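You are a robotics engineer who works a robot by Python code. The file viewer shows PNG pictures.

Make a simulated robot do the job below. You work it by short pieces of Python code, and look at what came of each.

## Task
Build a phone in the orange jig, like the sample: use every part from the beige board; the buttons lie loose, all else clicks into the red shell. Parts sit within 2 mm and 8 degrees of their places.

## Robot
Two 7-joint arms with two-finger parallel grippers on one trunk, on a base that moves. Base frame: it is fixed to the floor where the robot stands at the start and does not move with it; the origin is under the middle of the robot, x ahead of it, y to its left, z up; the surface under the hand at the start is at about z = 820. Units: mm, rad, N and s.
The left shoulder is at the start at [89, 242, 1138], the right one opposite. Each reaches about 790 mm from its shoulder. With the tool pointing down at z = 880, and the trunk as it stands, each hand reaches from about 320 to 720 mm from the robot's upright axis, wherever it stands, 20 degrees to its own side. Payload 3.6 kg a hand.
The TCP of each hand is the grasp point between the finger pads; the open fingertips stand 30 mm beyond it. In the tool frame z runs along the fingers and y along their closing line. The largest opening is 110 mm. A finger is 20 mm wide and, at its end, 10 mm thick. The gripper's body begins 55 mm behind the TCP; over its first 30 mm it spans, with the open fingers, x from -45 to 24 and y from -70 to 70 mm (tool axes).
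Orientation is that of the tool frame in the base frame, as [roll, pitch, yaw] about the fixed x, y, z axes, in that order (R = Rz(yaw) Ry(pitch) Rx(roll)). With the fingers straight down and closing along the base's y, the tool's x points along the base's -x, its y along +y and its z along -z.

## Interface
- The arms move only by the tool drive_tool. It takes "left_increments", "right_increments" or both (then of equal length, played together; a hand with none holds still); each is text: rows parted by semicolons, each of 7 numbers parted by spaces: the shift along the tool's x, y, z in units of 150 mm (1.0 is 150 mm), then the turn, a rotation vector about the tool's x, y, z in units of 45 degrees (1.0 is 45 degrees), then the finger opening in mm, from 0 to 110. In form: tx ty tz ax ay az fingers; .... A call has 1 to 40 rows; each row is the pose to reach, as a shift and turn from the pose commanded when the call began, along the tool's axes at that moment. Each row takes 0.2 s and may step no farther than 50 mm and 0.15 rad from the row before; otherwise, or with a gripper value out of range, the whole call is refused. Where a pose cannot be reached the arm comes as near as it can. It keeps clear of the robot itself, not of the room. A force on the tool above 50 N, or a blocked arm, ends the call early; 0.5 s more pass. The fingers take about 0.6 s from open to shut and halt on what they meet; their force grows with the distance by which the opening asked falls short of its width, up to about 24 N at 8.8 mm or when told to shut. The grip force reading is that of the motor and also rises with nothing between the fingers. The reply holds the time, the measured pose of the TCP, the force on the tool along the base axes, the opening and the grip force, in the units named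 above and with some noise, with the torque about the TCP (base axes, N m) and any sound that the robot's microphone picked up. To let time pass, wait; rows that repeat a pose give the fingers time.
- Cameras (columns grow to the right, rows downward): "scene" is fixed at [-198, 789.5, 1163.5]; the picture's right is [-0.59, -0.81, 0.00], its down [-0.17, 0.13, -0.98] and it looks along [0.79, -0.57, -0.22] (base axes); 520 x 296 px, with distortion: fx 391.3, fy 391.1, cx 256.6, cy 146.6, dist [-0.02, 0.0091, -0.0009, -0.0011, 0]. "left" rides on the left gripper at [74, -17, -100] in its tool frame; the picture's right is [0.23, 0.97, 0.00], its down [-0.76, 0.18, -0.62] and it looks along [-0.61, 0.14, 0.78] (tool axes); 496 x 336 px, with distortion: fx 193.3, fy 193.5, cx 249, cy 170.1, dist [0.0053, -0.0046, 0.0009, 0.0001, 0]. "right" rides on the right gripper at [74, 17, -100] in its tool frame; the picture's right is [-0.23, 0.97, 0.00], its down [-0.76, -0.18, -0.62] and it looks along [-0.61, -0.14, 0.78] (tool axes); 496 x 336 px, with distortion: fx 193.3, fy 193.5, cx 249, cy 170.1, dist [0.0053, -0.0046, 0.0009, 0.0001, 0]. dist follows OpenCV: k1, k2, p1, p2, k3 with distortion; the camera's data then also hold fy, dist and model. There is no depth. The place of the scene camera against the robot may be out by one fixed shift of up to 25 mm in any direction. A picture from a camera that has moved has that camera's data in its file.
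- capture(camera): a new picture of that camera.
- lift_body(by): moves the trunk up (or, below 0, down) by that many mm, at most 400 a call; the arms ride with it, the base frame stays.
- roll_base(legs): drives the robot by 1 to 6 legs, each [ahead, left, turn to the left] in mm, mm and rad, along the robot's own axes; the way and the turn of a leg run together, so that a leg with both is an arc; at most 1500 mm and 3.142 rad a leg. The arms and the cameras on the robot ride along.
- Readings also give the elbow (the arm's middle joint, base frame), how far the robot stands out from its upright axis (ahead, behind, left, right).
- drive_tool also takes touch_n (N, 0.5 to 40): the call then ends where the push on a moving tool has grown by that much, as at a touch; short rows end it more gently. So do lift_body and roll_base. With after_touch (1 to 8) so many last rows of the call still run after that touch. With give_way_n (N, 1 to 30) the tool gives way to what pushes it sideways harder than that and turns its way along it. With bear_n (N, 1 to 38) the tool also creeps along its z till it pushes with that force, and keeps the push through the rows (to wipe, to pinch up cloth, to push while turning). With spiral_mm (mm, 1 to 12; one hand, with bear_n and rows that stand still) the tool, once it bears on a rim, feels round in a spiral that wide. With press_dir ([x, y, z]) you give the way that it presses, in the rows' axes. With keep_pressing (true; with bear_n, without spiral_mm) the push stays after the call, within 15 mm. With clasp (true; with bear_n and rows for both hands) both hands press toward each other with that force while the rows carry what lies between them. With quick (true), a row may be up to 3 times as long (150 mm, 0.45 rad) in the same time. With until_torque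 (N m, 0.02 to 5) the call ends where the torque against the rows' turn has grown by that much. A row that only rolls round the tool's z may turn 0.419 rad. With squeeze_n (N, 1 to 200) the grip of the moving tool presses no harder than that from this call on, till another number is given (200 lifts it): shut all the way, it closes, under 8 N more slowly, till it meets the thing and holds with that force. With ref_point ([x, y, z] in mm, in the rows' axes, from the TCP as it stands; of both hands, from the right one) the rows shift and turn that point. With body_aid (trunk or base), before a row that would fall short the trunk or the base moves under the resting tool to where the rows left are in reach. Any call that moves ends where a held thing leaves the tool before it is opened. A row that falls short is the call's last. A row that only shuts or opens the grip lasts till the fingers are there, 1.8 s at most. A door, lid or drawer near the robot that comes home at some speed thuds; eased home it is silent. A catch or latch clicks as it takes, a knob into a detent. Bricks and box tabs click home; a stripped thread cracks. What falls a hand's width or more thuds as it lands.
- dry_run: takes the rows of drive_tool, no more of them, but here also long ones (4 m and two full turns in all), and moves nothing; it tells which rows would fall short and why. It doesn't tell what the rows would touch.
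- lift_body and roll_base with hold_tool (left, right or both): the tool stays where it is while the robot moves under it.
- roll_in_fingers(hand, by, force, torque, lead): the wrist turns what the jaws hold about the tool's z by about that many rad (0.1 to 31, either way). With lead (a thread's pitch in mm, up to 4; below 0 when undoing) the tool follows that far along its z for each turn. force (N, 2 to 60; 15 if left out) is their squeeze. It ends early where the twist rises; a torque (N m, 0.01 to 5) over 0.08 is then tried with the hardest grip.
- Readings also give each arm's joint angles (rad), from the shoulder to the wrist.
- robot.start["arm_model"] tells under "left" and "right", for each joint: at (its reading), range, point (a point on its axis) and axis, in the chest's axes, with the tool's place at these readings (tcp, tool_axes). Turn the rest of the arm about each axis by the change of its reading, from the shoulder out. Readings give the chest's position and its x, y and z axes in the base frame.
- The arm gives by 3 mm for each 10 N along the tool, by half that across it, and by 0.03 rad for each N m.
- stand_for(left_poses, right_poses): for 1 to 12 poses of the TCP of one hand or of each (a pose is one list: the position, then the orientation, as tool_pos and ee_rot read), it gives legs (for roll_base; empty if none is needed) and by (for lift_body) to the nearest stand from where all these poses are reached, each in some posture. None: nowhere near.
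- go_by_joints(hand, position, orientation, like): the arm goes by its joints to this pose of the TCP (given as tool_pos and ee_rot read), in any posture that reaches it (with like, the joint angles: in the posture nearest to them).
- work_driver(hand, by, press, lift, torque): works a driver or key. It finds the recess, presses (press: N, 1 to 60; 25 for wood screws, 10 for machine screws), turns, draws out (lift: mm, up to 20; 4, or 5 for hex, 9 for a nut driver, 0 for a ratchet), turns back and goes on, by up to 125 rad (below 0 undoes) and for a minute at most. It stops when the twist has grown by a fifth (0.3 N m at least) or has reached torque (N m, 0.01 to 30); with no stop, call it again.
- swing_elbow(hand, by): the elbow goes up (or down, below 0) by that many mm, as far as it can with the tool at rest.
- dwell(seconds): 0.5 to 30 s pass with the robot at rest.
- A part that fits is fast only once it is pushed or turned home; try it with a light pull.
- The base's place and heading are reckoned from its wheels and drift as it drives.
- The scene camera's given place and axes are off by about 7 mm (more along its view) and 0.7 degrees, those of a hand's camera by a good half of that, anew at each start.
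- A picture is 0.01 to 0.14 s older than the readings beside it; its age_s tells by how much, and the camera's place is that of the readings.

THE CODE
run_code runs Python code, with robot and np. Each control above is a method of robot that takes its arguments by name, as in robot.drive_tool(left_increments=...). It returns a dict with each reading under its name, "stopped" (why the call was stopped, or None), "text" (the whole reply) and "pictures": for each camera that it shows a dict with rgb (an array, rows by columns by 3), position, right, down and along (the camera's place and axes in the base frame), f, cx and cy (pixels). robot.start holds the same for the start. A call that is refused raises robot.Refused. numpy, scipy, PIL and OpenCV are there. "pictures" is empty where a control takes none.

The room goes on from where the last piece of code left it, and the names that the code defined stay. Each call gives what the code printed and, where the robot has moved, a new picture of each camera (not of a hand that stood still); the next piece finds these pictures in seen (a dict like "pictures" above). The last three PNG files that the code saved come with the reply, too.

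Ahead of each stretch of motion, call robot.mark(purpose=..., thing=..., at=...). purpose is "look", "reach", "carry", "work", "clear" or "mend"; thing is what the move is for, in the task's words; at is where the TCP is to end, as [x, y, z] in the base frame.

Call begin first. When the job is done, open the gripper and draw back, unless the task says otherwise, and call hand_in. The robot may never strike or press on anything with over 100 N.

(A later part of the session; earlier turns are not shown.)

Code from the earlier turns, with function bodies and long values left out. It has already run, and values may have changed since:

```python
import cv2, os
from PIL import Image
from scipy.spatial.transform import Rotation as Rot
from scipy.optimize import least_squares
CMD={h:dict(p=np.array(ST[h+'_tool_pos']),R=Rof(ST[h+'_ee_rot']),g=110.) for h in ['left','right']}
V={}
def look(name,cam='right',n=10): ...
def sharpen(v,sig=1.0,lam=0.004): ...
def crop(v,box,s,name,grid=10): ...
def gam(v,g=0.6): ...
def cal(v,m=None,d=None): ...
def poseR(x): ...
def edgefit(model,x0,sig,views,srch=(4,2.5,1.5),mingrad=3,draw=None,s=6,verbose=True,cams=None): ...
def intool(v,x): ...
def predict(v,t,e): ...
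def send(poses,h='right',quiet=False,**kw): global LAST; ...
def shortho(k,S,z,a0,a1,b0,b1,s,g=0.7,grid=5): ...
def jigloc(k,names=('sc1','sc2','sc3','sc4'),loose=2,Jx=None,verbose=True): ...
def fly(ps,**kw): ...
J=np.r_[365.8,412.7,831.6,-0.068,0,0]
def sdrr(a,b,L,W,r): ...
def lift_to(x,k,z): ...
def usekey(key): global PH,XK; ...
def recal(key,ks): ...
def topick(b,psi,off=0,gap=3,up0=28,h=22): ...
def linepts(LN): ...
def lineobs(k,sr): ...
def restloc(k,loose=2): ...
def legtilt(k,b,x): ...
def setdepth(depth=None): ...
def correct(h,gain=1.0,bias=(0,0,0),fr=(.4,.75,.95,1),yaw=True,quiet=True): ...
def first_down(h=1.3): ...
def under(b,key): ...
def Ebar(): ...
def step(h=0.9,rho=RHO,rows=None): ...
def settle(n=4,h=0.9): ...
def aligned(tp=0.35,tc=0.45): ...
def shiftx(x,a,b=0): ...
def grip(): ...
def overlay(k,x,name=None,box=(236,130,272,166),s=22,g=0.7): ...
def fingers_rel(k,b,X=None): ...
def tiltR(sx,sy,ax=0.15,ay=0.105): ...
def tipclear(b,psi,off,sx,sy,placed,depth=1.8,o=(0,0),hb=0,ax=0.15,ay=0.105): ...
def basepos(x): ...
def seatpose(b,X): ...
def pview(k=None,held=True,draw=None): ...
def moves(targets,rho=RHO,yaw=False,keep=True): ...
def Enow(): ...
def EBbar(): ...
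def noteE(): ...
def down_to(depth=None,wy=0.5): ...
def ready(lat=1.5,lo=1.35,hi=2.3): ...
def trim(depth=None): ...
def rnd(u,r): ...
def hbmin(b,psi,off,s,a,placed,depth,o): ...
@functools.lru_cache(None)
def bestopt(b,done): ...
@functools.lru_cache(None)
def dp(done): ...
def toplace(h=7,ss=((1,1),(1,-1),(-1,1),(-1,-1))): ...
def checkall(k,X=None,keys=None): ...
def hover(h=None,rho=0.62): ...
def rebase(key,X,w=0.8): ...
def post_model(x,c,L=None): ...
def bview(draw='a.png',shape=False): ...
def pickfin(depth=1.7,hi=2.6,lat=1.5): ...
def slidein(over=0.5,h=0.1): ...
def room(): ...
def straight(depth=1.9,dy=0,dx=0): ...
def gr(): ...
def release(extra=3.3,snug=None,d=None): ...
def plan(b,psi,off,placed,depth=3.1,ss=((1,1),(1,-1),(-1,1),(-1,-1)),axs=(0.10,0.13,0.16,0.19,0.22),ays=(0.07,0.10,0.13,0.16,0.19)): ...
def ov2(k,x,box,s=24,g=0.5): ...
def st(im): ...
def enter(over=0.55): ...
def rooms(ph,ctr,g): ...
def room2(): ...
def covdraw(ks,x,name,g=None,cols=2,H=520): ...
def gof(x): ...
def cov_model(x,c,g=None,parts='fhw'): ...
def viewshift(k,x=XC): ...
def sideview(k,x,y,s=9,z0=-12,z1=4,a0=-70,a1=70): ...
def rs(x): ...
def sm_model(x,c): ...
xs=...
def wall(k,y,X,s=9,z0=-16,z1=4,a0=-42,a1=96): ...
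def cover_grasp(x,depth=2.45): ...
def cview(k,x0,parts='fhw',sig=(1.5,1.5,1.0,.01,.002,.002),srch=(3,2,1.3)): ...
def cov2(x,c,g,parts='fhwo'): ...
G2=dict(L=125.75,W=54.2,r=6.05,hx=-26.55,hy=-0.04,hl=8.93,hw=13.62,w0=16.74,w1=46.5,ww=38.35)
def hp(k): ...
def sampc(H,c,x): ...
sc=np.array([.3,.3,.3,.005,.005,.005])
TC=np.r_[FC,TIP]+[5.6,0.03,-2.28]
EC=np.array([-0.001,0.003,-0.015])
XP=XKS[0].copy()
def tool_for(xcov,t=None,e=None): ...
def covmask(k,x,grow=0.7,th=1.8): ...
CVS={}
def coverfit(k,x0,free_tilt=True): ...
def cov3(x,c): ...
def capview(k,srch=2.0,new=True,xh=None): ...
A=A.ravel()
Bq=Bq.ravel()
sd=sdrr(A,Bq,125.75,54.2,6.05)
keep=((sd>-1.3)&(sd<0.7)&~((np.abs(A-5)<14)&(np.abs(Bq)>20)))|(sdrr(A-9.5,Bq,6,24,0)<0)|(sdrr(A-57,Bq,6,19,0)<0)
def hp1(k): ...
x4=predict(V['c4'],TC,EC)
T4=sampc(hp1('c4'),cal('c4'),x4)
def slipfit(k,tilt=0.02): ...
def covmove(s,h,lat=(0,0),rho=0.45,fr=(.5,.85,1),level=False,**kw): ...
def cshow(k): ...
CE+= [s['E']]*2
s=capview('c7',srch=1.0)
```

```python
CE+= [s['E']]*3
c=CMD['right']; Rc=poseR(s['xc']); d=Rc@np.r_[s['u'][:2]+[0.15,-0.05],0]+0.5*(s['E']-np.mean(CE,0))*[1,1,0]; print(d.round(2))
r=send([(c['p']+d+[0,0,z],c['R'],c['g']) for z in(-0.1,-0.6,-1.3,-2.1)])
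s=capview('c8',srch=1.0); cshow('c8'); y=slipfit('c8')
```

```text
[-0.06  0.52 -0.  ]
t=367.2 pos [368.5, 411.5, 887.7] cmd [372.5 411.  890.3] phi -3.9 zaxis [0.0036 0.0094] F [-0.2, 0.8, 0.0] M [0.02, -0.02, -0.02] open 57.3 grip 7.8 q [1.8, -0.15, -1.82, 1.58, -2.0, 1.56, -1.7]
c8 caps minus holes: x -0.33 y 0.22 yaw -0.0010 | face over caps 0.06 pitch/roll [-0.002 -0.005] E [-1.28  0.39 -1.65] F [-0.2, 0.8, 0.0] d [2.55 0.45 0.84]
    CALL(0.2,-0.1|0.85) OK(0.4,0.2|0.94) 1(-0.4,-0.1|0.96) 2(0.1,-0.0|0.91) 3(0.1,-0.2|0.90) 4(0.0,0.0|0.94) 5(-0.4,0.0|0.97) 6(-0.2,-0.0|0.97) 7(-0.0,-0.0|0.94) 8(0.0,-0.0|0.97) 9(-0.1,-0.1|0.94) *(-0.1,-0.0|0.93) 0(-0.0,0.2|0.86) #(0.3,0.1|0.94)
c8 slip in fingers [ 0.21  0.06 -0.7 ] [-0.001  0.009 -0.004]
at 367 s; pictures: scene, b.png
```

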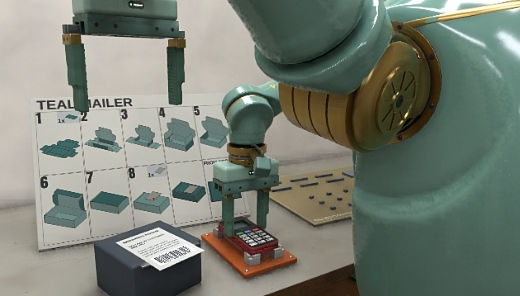

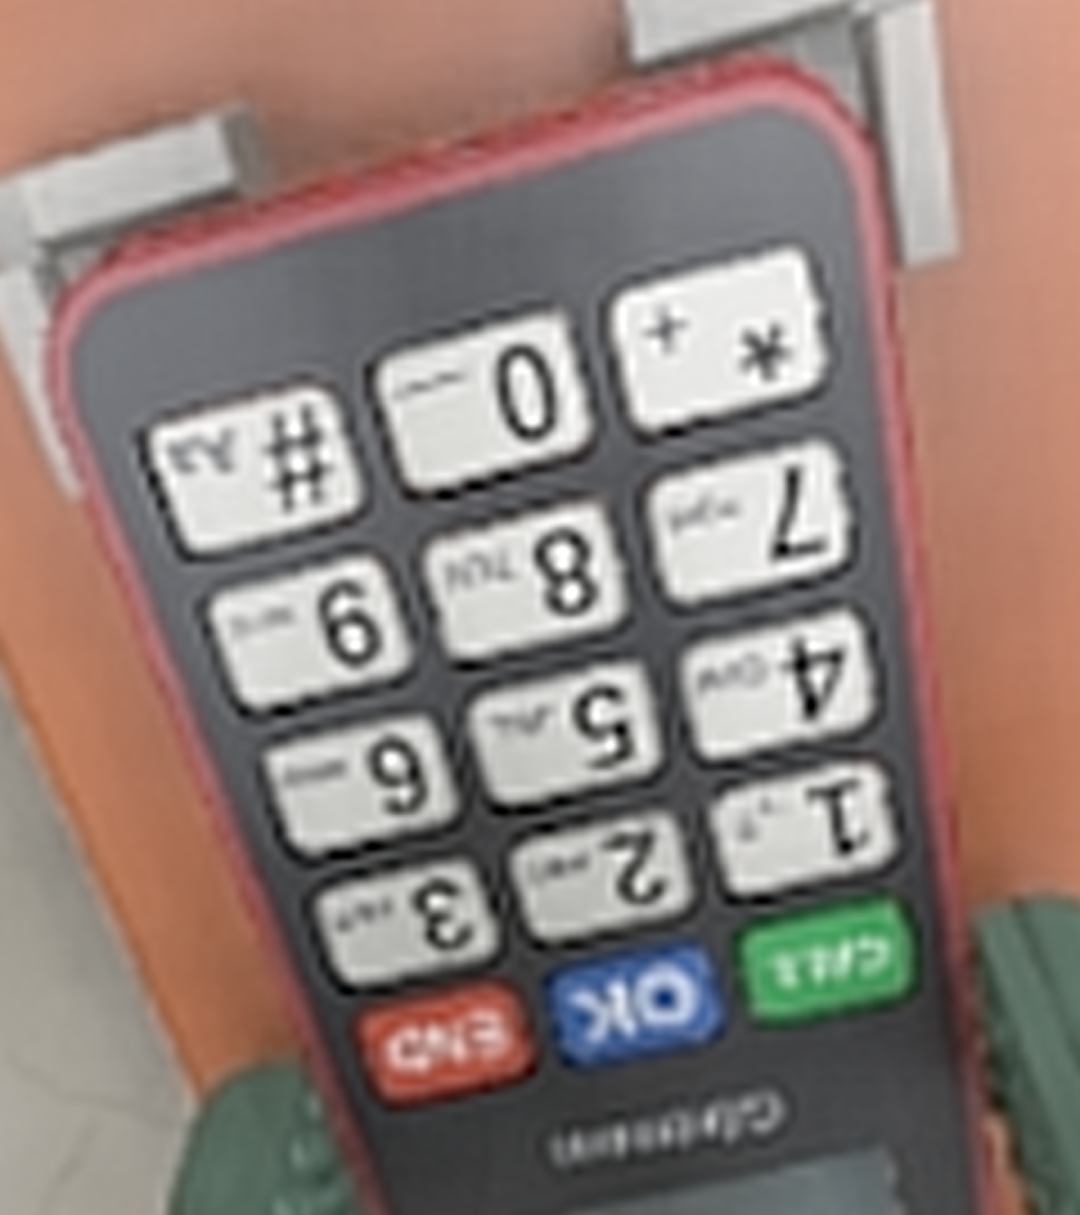

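```python
c=CMD['right']; robot.mark(purpose='work',thing='front cover',at=(c['p']+s['E']-[0,0,3]).round(1).tolist())
d=np.array([-0.15,0.1,0]); P8=c['p'].copy()
r=send([(c['p']+d+[0,0,-z],c['R'],c['g']) for z in np.arange(0.8,6.5,0.7)],touch_n=6); print(r['text'][-400:] if 'heard' in r['text'] else 'no sound', r['stopped'])
s=capview('c9',srch=1.0); cshow('c9'); y=slipfit('c9')
```

```text
t=369.7 pos [368.2, 411.7, 885.4] cmd [372.3 411.1 885.4] phi -4.0 zaxis [0.007  0.0141] F [1.6, 2.5, 1.8] M [0.06, 0.0, -0.01] open 57.3 grip 7.4 q [1.8, -0.15, -1.82, 1.58, -2.0, 1.55, -1.7]
    ['heard: snap', "stopped in row 9 (right hand): the force on the tool changed by as much as was asked; the commanded pose now lies on the row's line, as far along as the tool got"]
59.0, 504.0]
robot x, y, heading: [4.4, 257.8, 0.106]
stands out: [459.0, 280.0, 562.0, 302.0]
chest position: [70.8, 262.8, 1145.7]
chest axes: [[0.9766, 0.1053, -0.1874], [-0.1072, 0.9942, -0.0004], [0.1863, 0.0205, 0.9823]]
heard: snap
stopped in row 9 (right hand): the force on the tool changed by as much as was asked; the commanded pose now lies on the row's line, as far along as the tool got stopped in row 9 (right hand): the force on the tool changed by as much as was asked; the commanded pose now lies on the row's line, as far along as the tool got
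c9 caps minus holes: x -0.12 y -0.17 yaw -0.0004 | face over caps -2.59 pitch/roll [-0.004  0.   ] E [-1.51  0.48  0.64] F [1.6, 2.5, 1.8] d [2.64 0.42 1.01]
    CALL(-0.0,-0.2|0.82) OK(0.2,0.2|0.94) END(-0.1,0.2|0.73) 1(-0.2,-0.2|0.96) 2(0.1,-0.0|0.92) 3(-0.0,-0.0|0.92) 4(0.0,-0.0|0.94) 5(-0.3,-0.0|0.98) 6(-0.1,0.0|0.97) 7(0.1,-0.1|0.93) 8(0.0,-0.0|0.98) 9(0.0,-0.0|0.95) *(-0.0,-0.1|0.95) 0(0.1,0.2|0.88) #(0.2,0.1|0.95)
c9 slip in fingers [ 0.22  0.07 -1.15] [0.    0.007 0.01 ]
at 370 s; pictures: scene, b.png
```

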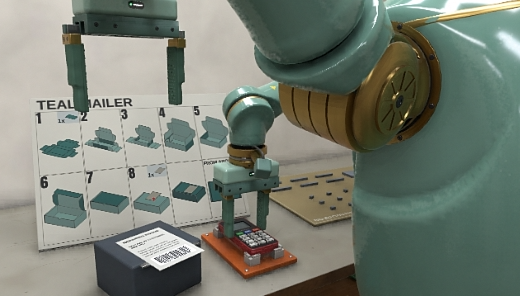

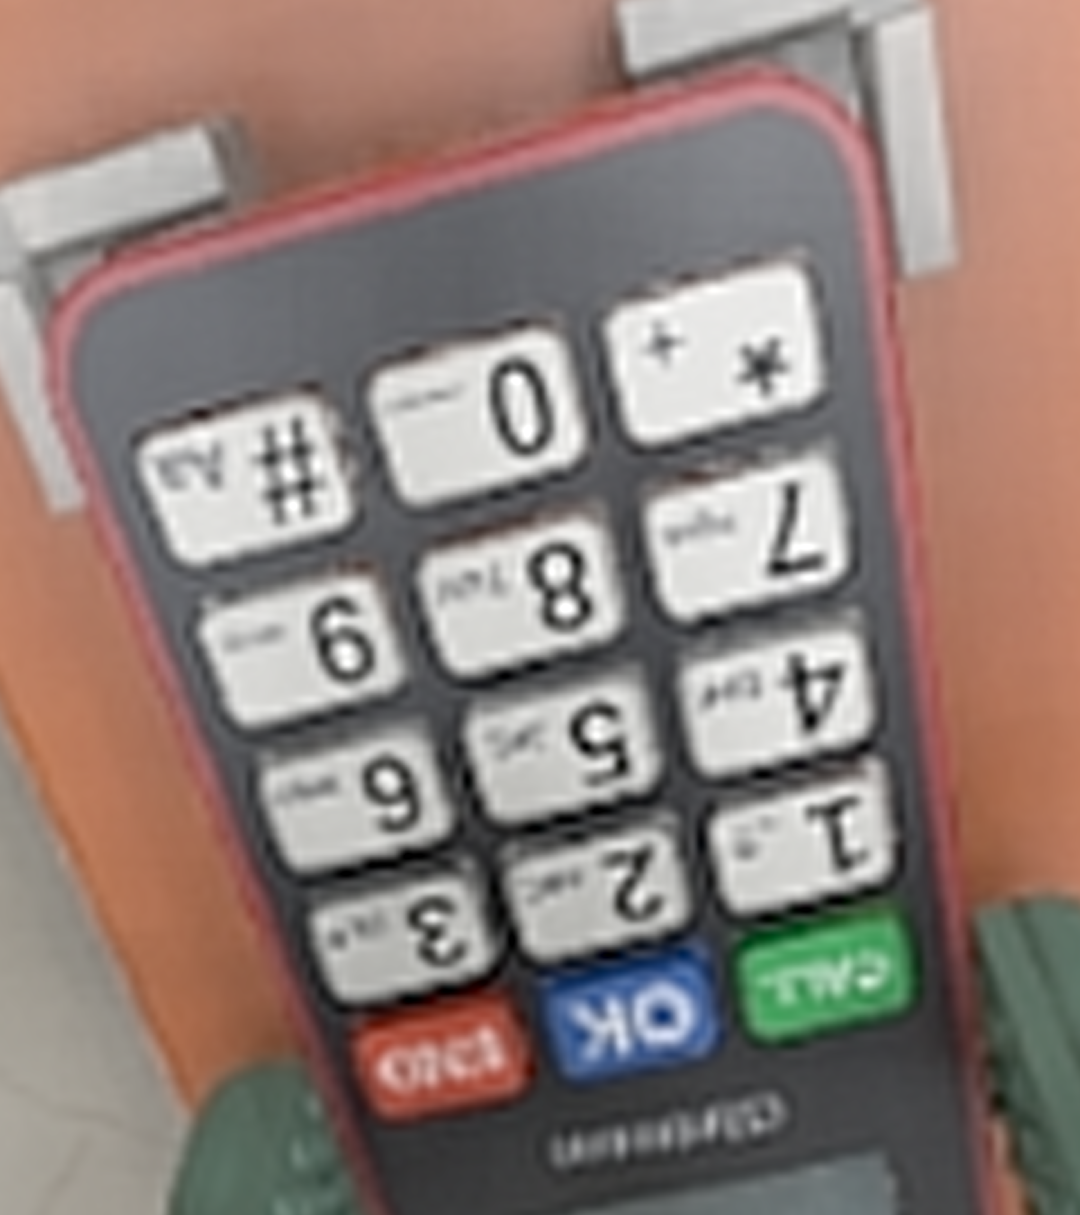

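```python
c=CMD['right']; P9=c['p'].copy(); robot.mark(purpose='work',thing='front cover',at=(c['p']+s['E']+[0,0,2]).round(1).tolist())
r=send([(P9+[0.15,0.25,z],c['R'],c['g']) for z in(1.2,2.4,3.5)],touch_n=5)
v=look('c10',n=40); jigloc('c10',verbose=True); xh=predict(v,TC,EC); h9=CVS['c9']['xc'][2]; print('cover rose by %.2f'%(xh[2]-h9)); y=slipfit('c10')
# keys relative to the cover: the same pixels as before if the phone came up too
XP0=XP.copy()
for dz in (0,xh[2]-h9):
    XP=XP0.copy(); XP[2]+=dz; print('assuming the phone rose %.2f:'%dz); s10=capview('c10',srch=1.5,new=False)
XP=XP0
Image.fromarray(np.hstack([crop(gam(sharpen(V[k],0.8,0.006),0.7),(180,20,300,200),6,None,grid=10) for k in('c9','c10')])).save('b.png')
```

```text
t=370.7 pos [368.5, 411.7, 889.2] cmd [372.5 411.4 888.9] phi -3.9 zaxis [0.0049 0.0133] F [-0.1, 0.2, -1.5] M [-0.03, -0.02, 0.0] open 57.3 grip 8.1 q [1.81, -0.15, -1.81, 1.58, -2.0, 1.56, -1.7]
jigloc ['sc2', 'sc4'] [1.72 0.22 0.58] [-0.0002 -0.0015 -0.0047] res 0.09 tool [370.2  411.42 889.98]
cover rose by 3.94
c10 slip in fingers [ 0.22  0.04 -1.16] [0.    0.006 0.008]
assuming the phone rose 0.00:
c10 caps minus holes: x 1.12 y -0.46 yaw -0.0017 | face over caps 1.40 pitch/roll [-0.003 -0.002] E [-2.3   0.07  1.08] F [-0.1, 0.2, -1.5] d [1.72 0.22 0.58]
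    CALL(0.8,0.1|0.84) OK(1.0,0.2|0.93) 1(0.2,0.3|0.96) 2(0.6,-0.0|0.92) 3(0.4,-0.6|0.92) 4(0.1,0.4|0.94) 5(-0.2,-0.1|0.97) 6(0.0,-0.5|0.96) 7(-0.1,0.3|0.93) 8(-0.2,-0.1|0.97) 9(-0.2,-0.6|0.94) *(-0.6,0.3|0.94) 0(-0.4,0.1|0.89) #(-0.3,-0.5|0.94)
assuming the phone rose 3.94:
c10 caps minus holes: x -0.11 y -0.20 yaw -0.0003 | face over caps -2.54 pitch/roll [-0.003 -0.002] E [-2.3   0.07  1.08] F [-0.1, 0.2, -1.5] d [1.72 0.22 0.58]
    CALL(-0.0,-0.3|0.83) OK(0.2,0.2|0.94) END(-0.1,0.2|0.73) 1(-0.2,-0.2|0.96) 2(0.1,-0.0|0.92) 3(-0.0,-0.0|0.92) 4(0.0,-0.0|0.94) 5(-0.3,-0.0|0.98) 6(-0.1,0.0|0.97) 7(0.1,-0.1|0.93) 8(0.0,-0.0|0.98) 9(0.0,-0.0|0.95) *(-0.0,-0.1|0.95) 0(0.1,0.2|0.88) #(0.2,0.1|0.95)
at 371 s; pictures: scene, right, b.png
```

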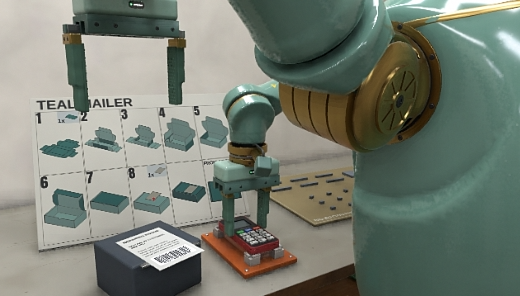

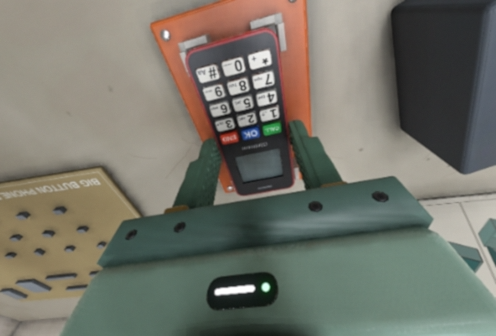

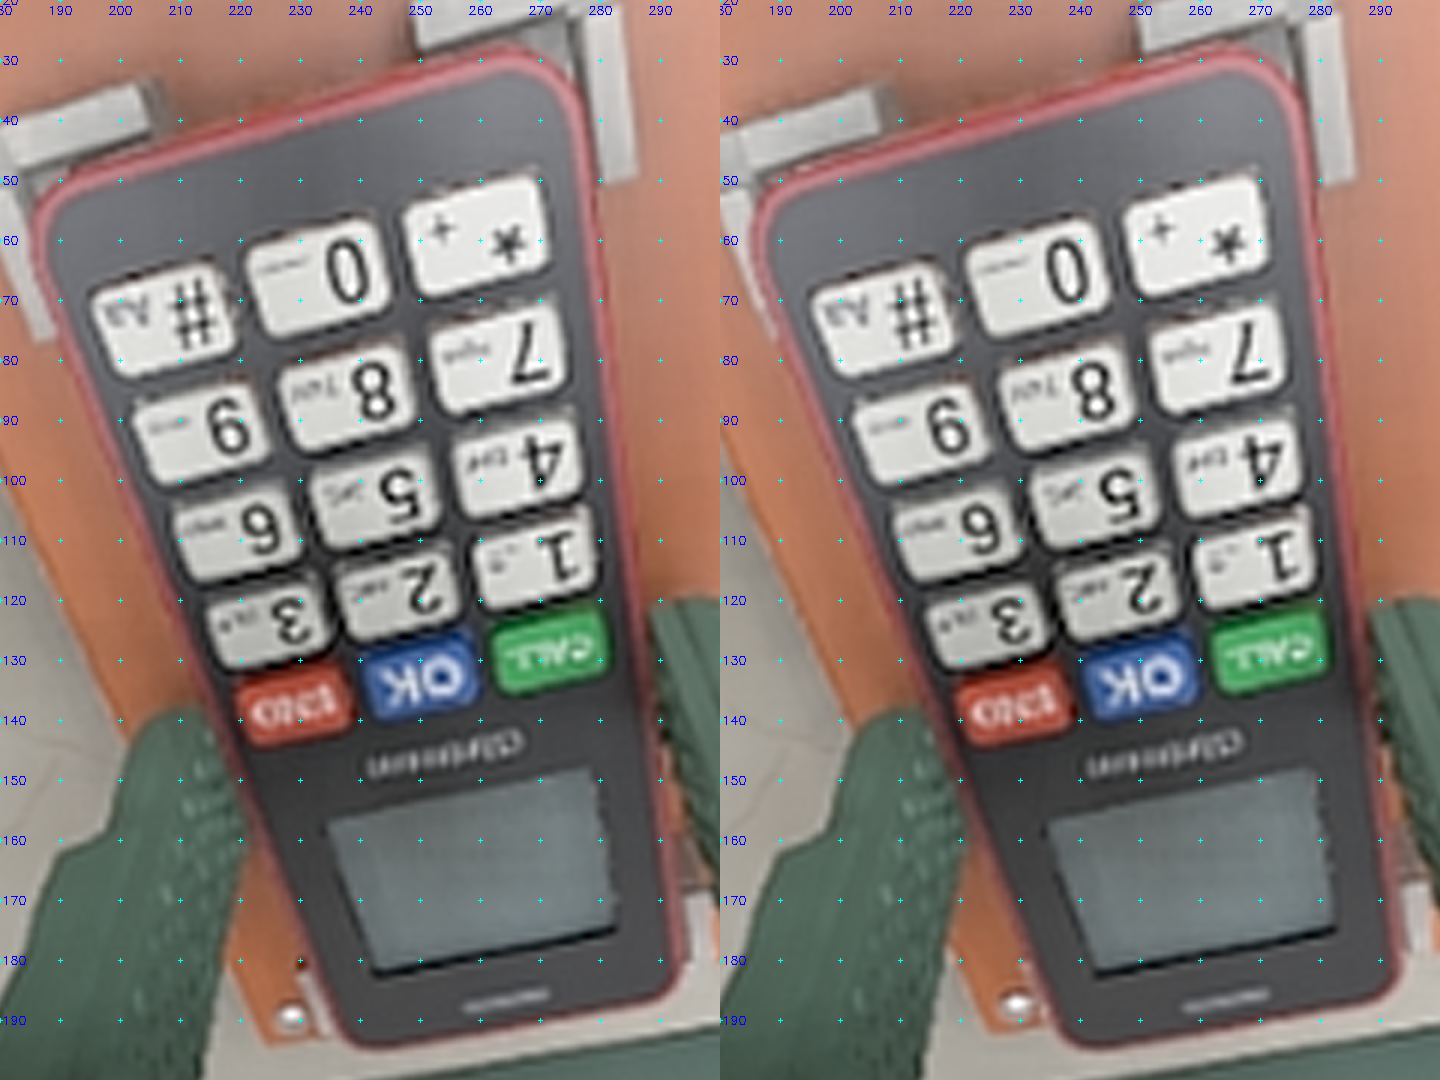

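```python
c=CMD['right']; p0=c['p'].copy(); robot.mark(purpose='carry',thing='phone',at=[371.0,411.8,886.0])
r=send([(p0+[0.45,0.3,-z],c['R'],c['g']) for z in(0.8,1.8,2.7,3.5,4.2,4.9,5.6)],touch_n=3.5)
v=look('c11',n=30); jigloc('c11'); xh=predict(v,TC,EC); print('cover z against seated %.2f'%(xh[2]-h9), xh.round(3), CVS['c9']['xc'].round(3)); y=slipfit('c11')
```

```text
t=372.5 pos [369.2, 411.7, 886.7] cmd [372.9 411.7 886.7] phi -4.0 zaxis [0.0059 0.0132] F [0.9, 1.3, 1.6] M [0.01, 0.01, 0.05] open 57.3 grip 7.9 q [1.8, -0.15, -1.82, 1.58, -2.0, 1.55, -1.7]
    ["stopped in row 6 (right hand): the force on the tool changed by as much as was asked; the commanded pose now lies on the row's line, as far along as the tool got"]
jigloc ['sc2', 'sc4'] [2.5  0.36 0.17] [-0.0001 -0.0018 -0.0058] res 0.11 tool [371.2  411.59 886.29]
cover z against seated 0.25 [366.12  412.112 857.434  -0.077  -0.004  -0.001] [365.772 412.117 857.182  -0.074  -0.004   0.   ]
c11 slip in fingers [ 0.21  0.04 -1.1 ] [0.    0.006 0.011]
at 372 s; pictures: scene, right
```

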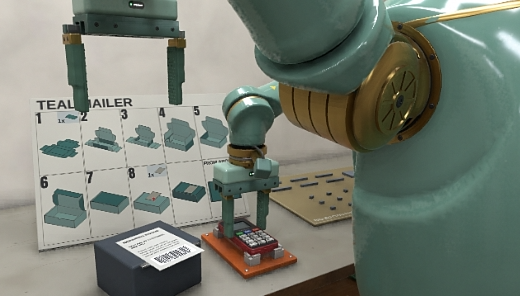

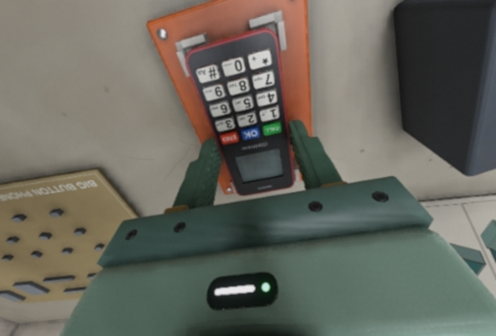

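```python
c=CMD['right']; p0=c['p'].copy(); robot.mark(purpose='clear',thing='phone',at=(p0+[0,0,90]).round(1).tolist())
ps=[(p0,c['R'],70.),(p0+[0,0,3],c['R'],74.),(p0+[0,0,16],c['R'],78.),(p0+[0,0,42],c['R'],80.),(p0+[0,0,72],c['R'],80.),(p0+[0,0,90],c['R'],80.)]
r=fly(ps)
v=look('f1',n=40); jigloc('f1')
Image.fromarray(crop(gam(sharpen(v,0.8,0.006),0.8),(165,0,305,165),6,None,grid=0)).save('a.png')
s=look('Sf','scene',40); Image.fromarray(crop(gam(s,0.8),(190,165,360,285),8,None,grid=0)).save('b.png')
```

```text
t=374.5 pos [368.4, 410.3, 977.3] cmd [372.9 411.7 976.7] phi -3.9 zaxis [0.0027 0.0104] F [-0.2, -0.6, -1.4] M [-0.01, 0.0, -0.01] open 79.9 grip 0.1 q [1.98, -0.13, -1.7, 1.6, -1.87, 1.69, -1.78]
jigloc ['sc2', 'sc3', 'sc4'] [2.24 1.2  0.18] [-0.0013 -0.0022 -0.0013] res 0.47 tool [370.98 411.27 977.7 ]
at 375 s; pictures: scene, right, a.png, b.png
```

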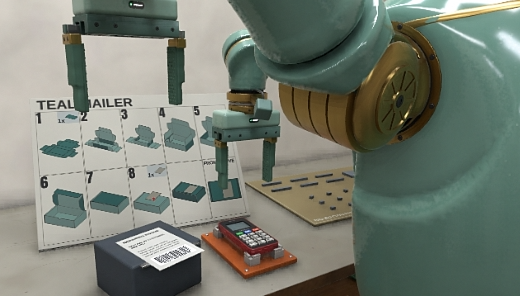

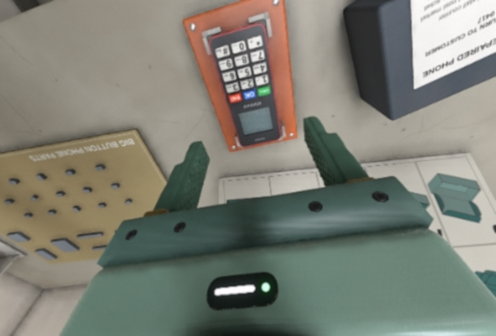

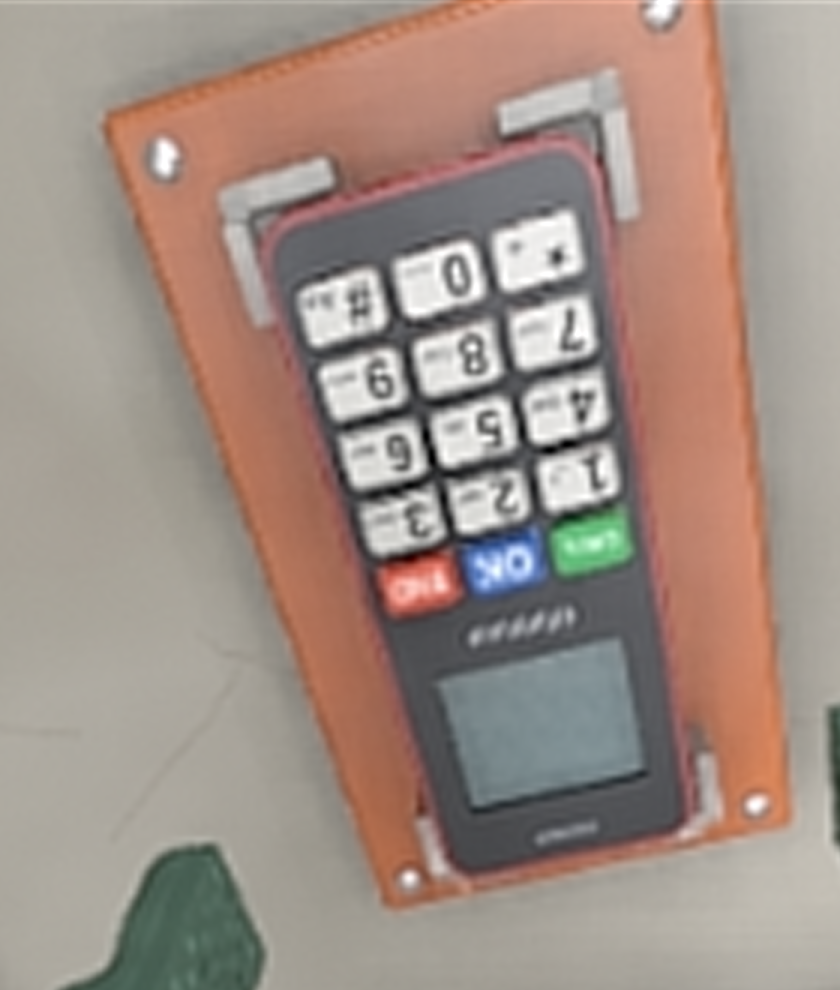

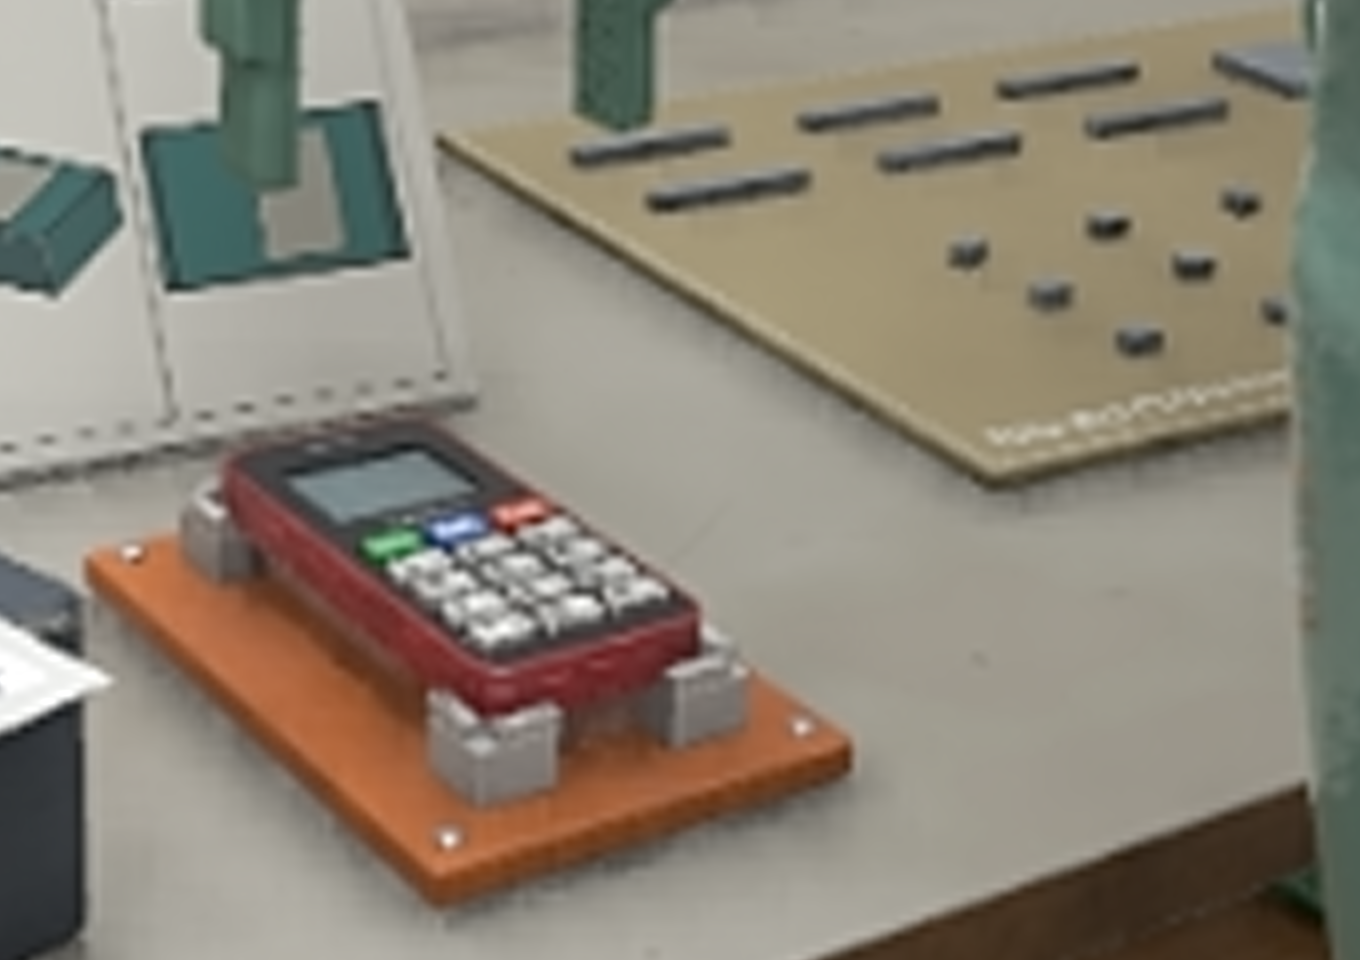

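```python
x=edgefit(lambda x,c:cov3(x,c),[366,412.2,857.5,-0.074,0,0],[1,1,1,.01,.02,.02],['f1'],srch=(1.6,1.2),mingrad=2)
print('in jig frame',(poseR(J).T@(x[:3]-J[:3])).round(2),'yaw diff %.3f'%(x[3]-J[3]))
Image.fromarray(crop(gam(sharpen(V['f1'],0.8,0.008),0.8),(0,115,175,280),6,None,grid=0)).save('a.png')
Image.fromarray(np.hstack([shortho('f1',x,1.0,-68,68,-33,33,7,g=0.8,grid=0),shortho('c11',predict(V['c11'],TC,EC),1.5,-68,68,-33,33,7,g=0.8,grid=0),shortho('k3_1',xs[:6],1.0,-68,68,-33,33,7,g=0.8,grid=0)])).save('b.png')
```

```text
x [366.246, 411.91, 855.234, -0.072, -0.009, 0.001] 
   sd [0.061, 0.055, 0.296, 0.001, 0.005, 0.011] n 126 rms 0.8
in jig frame [ 0.5  -0.76 23.63] yaw diff -0.004
at 375 s; pictures: a.png, b.png
```

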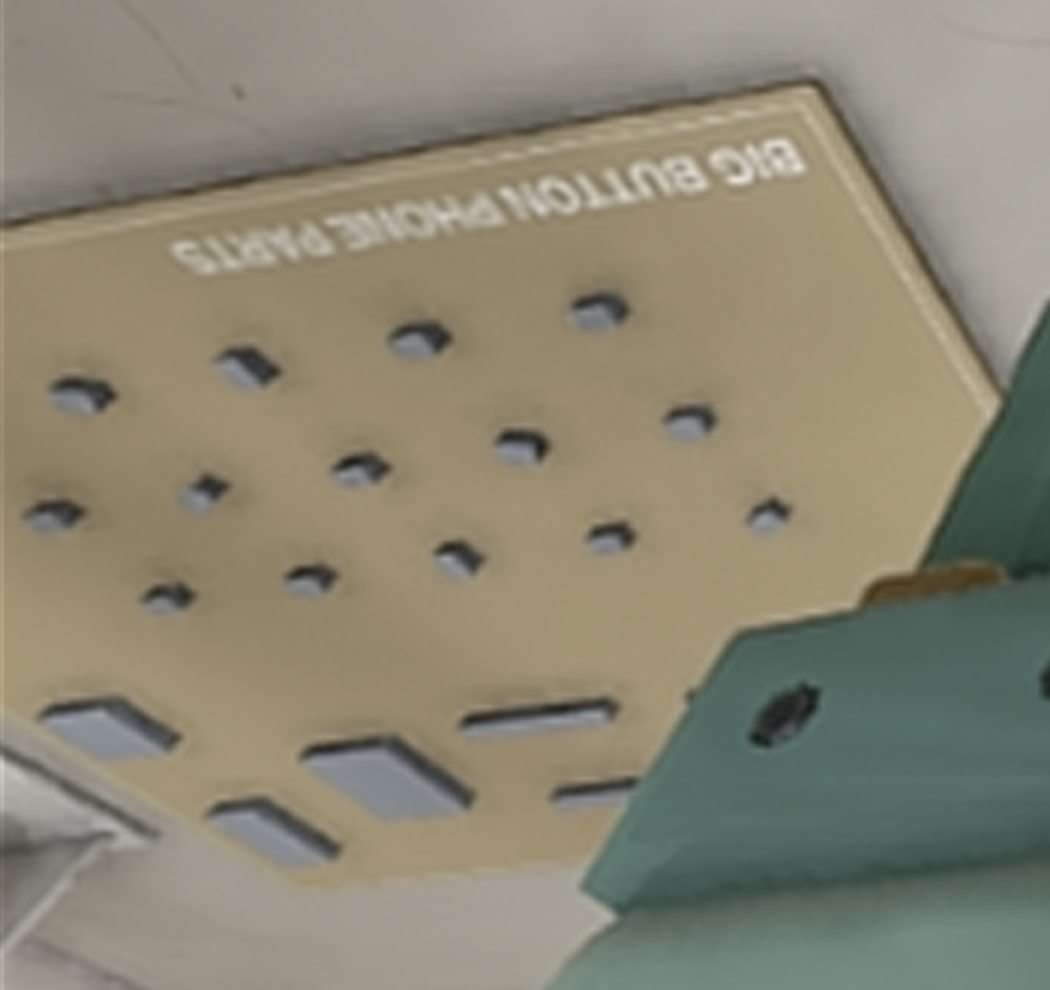

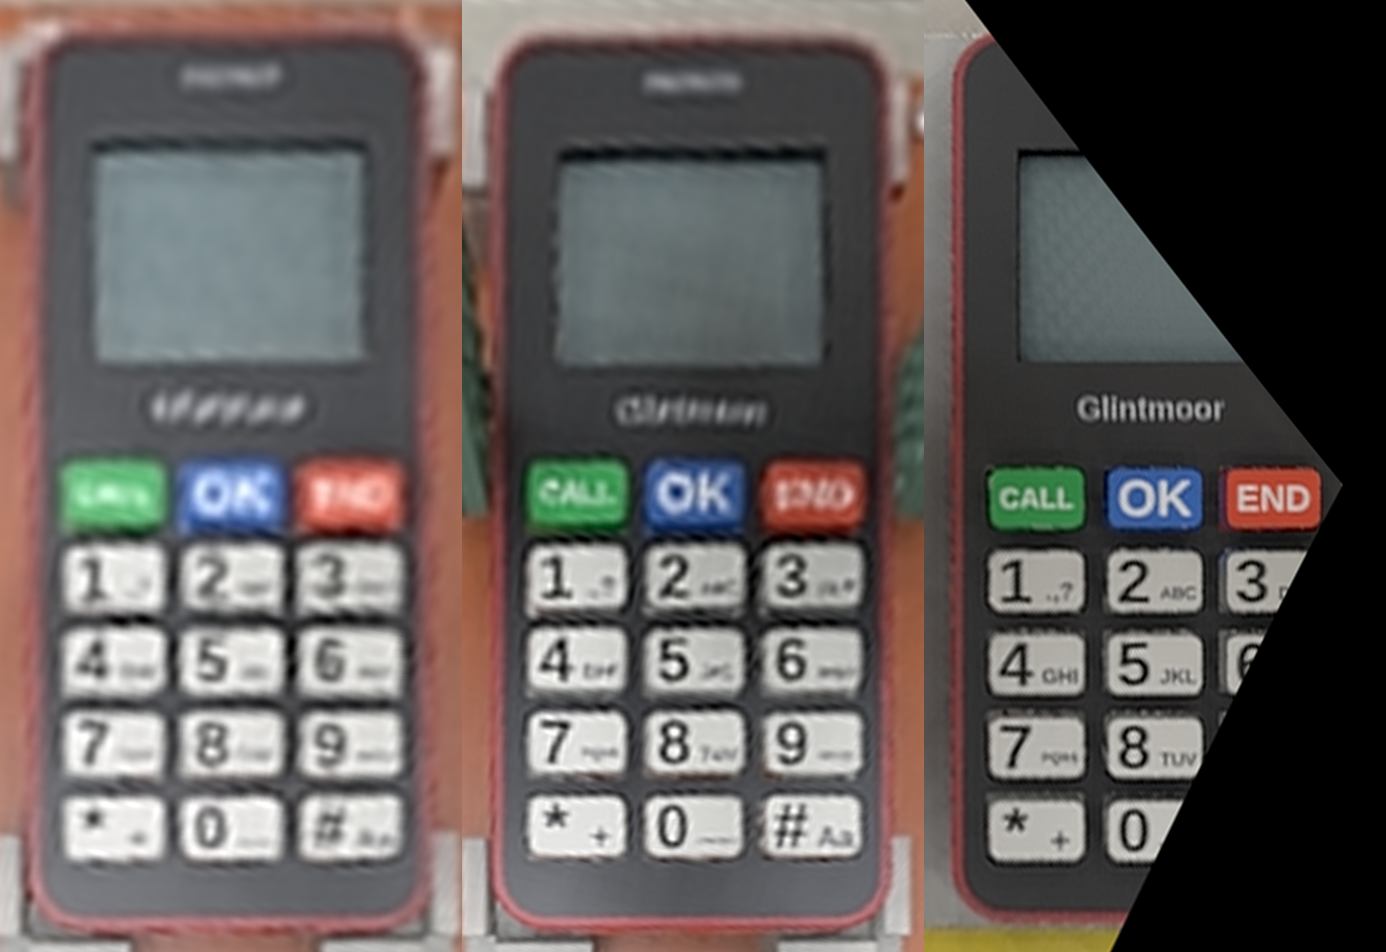

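Request:
hand_in()

```text
Handed in.
```

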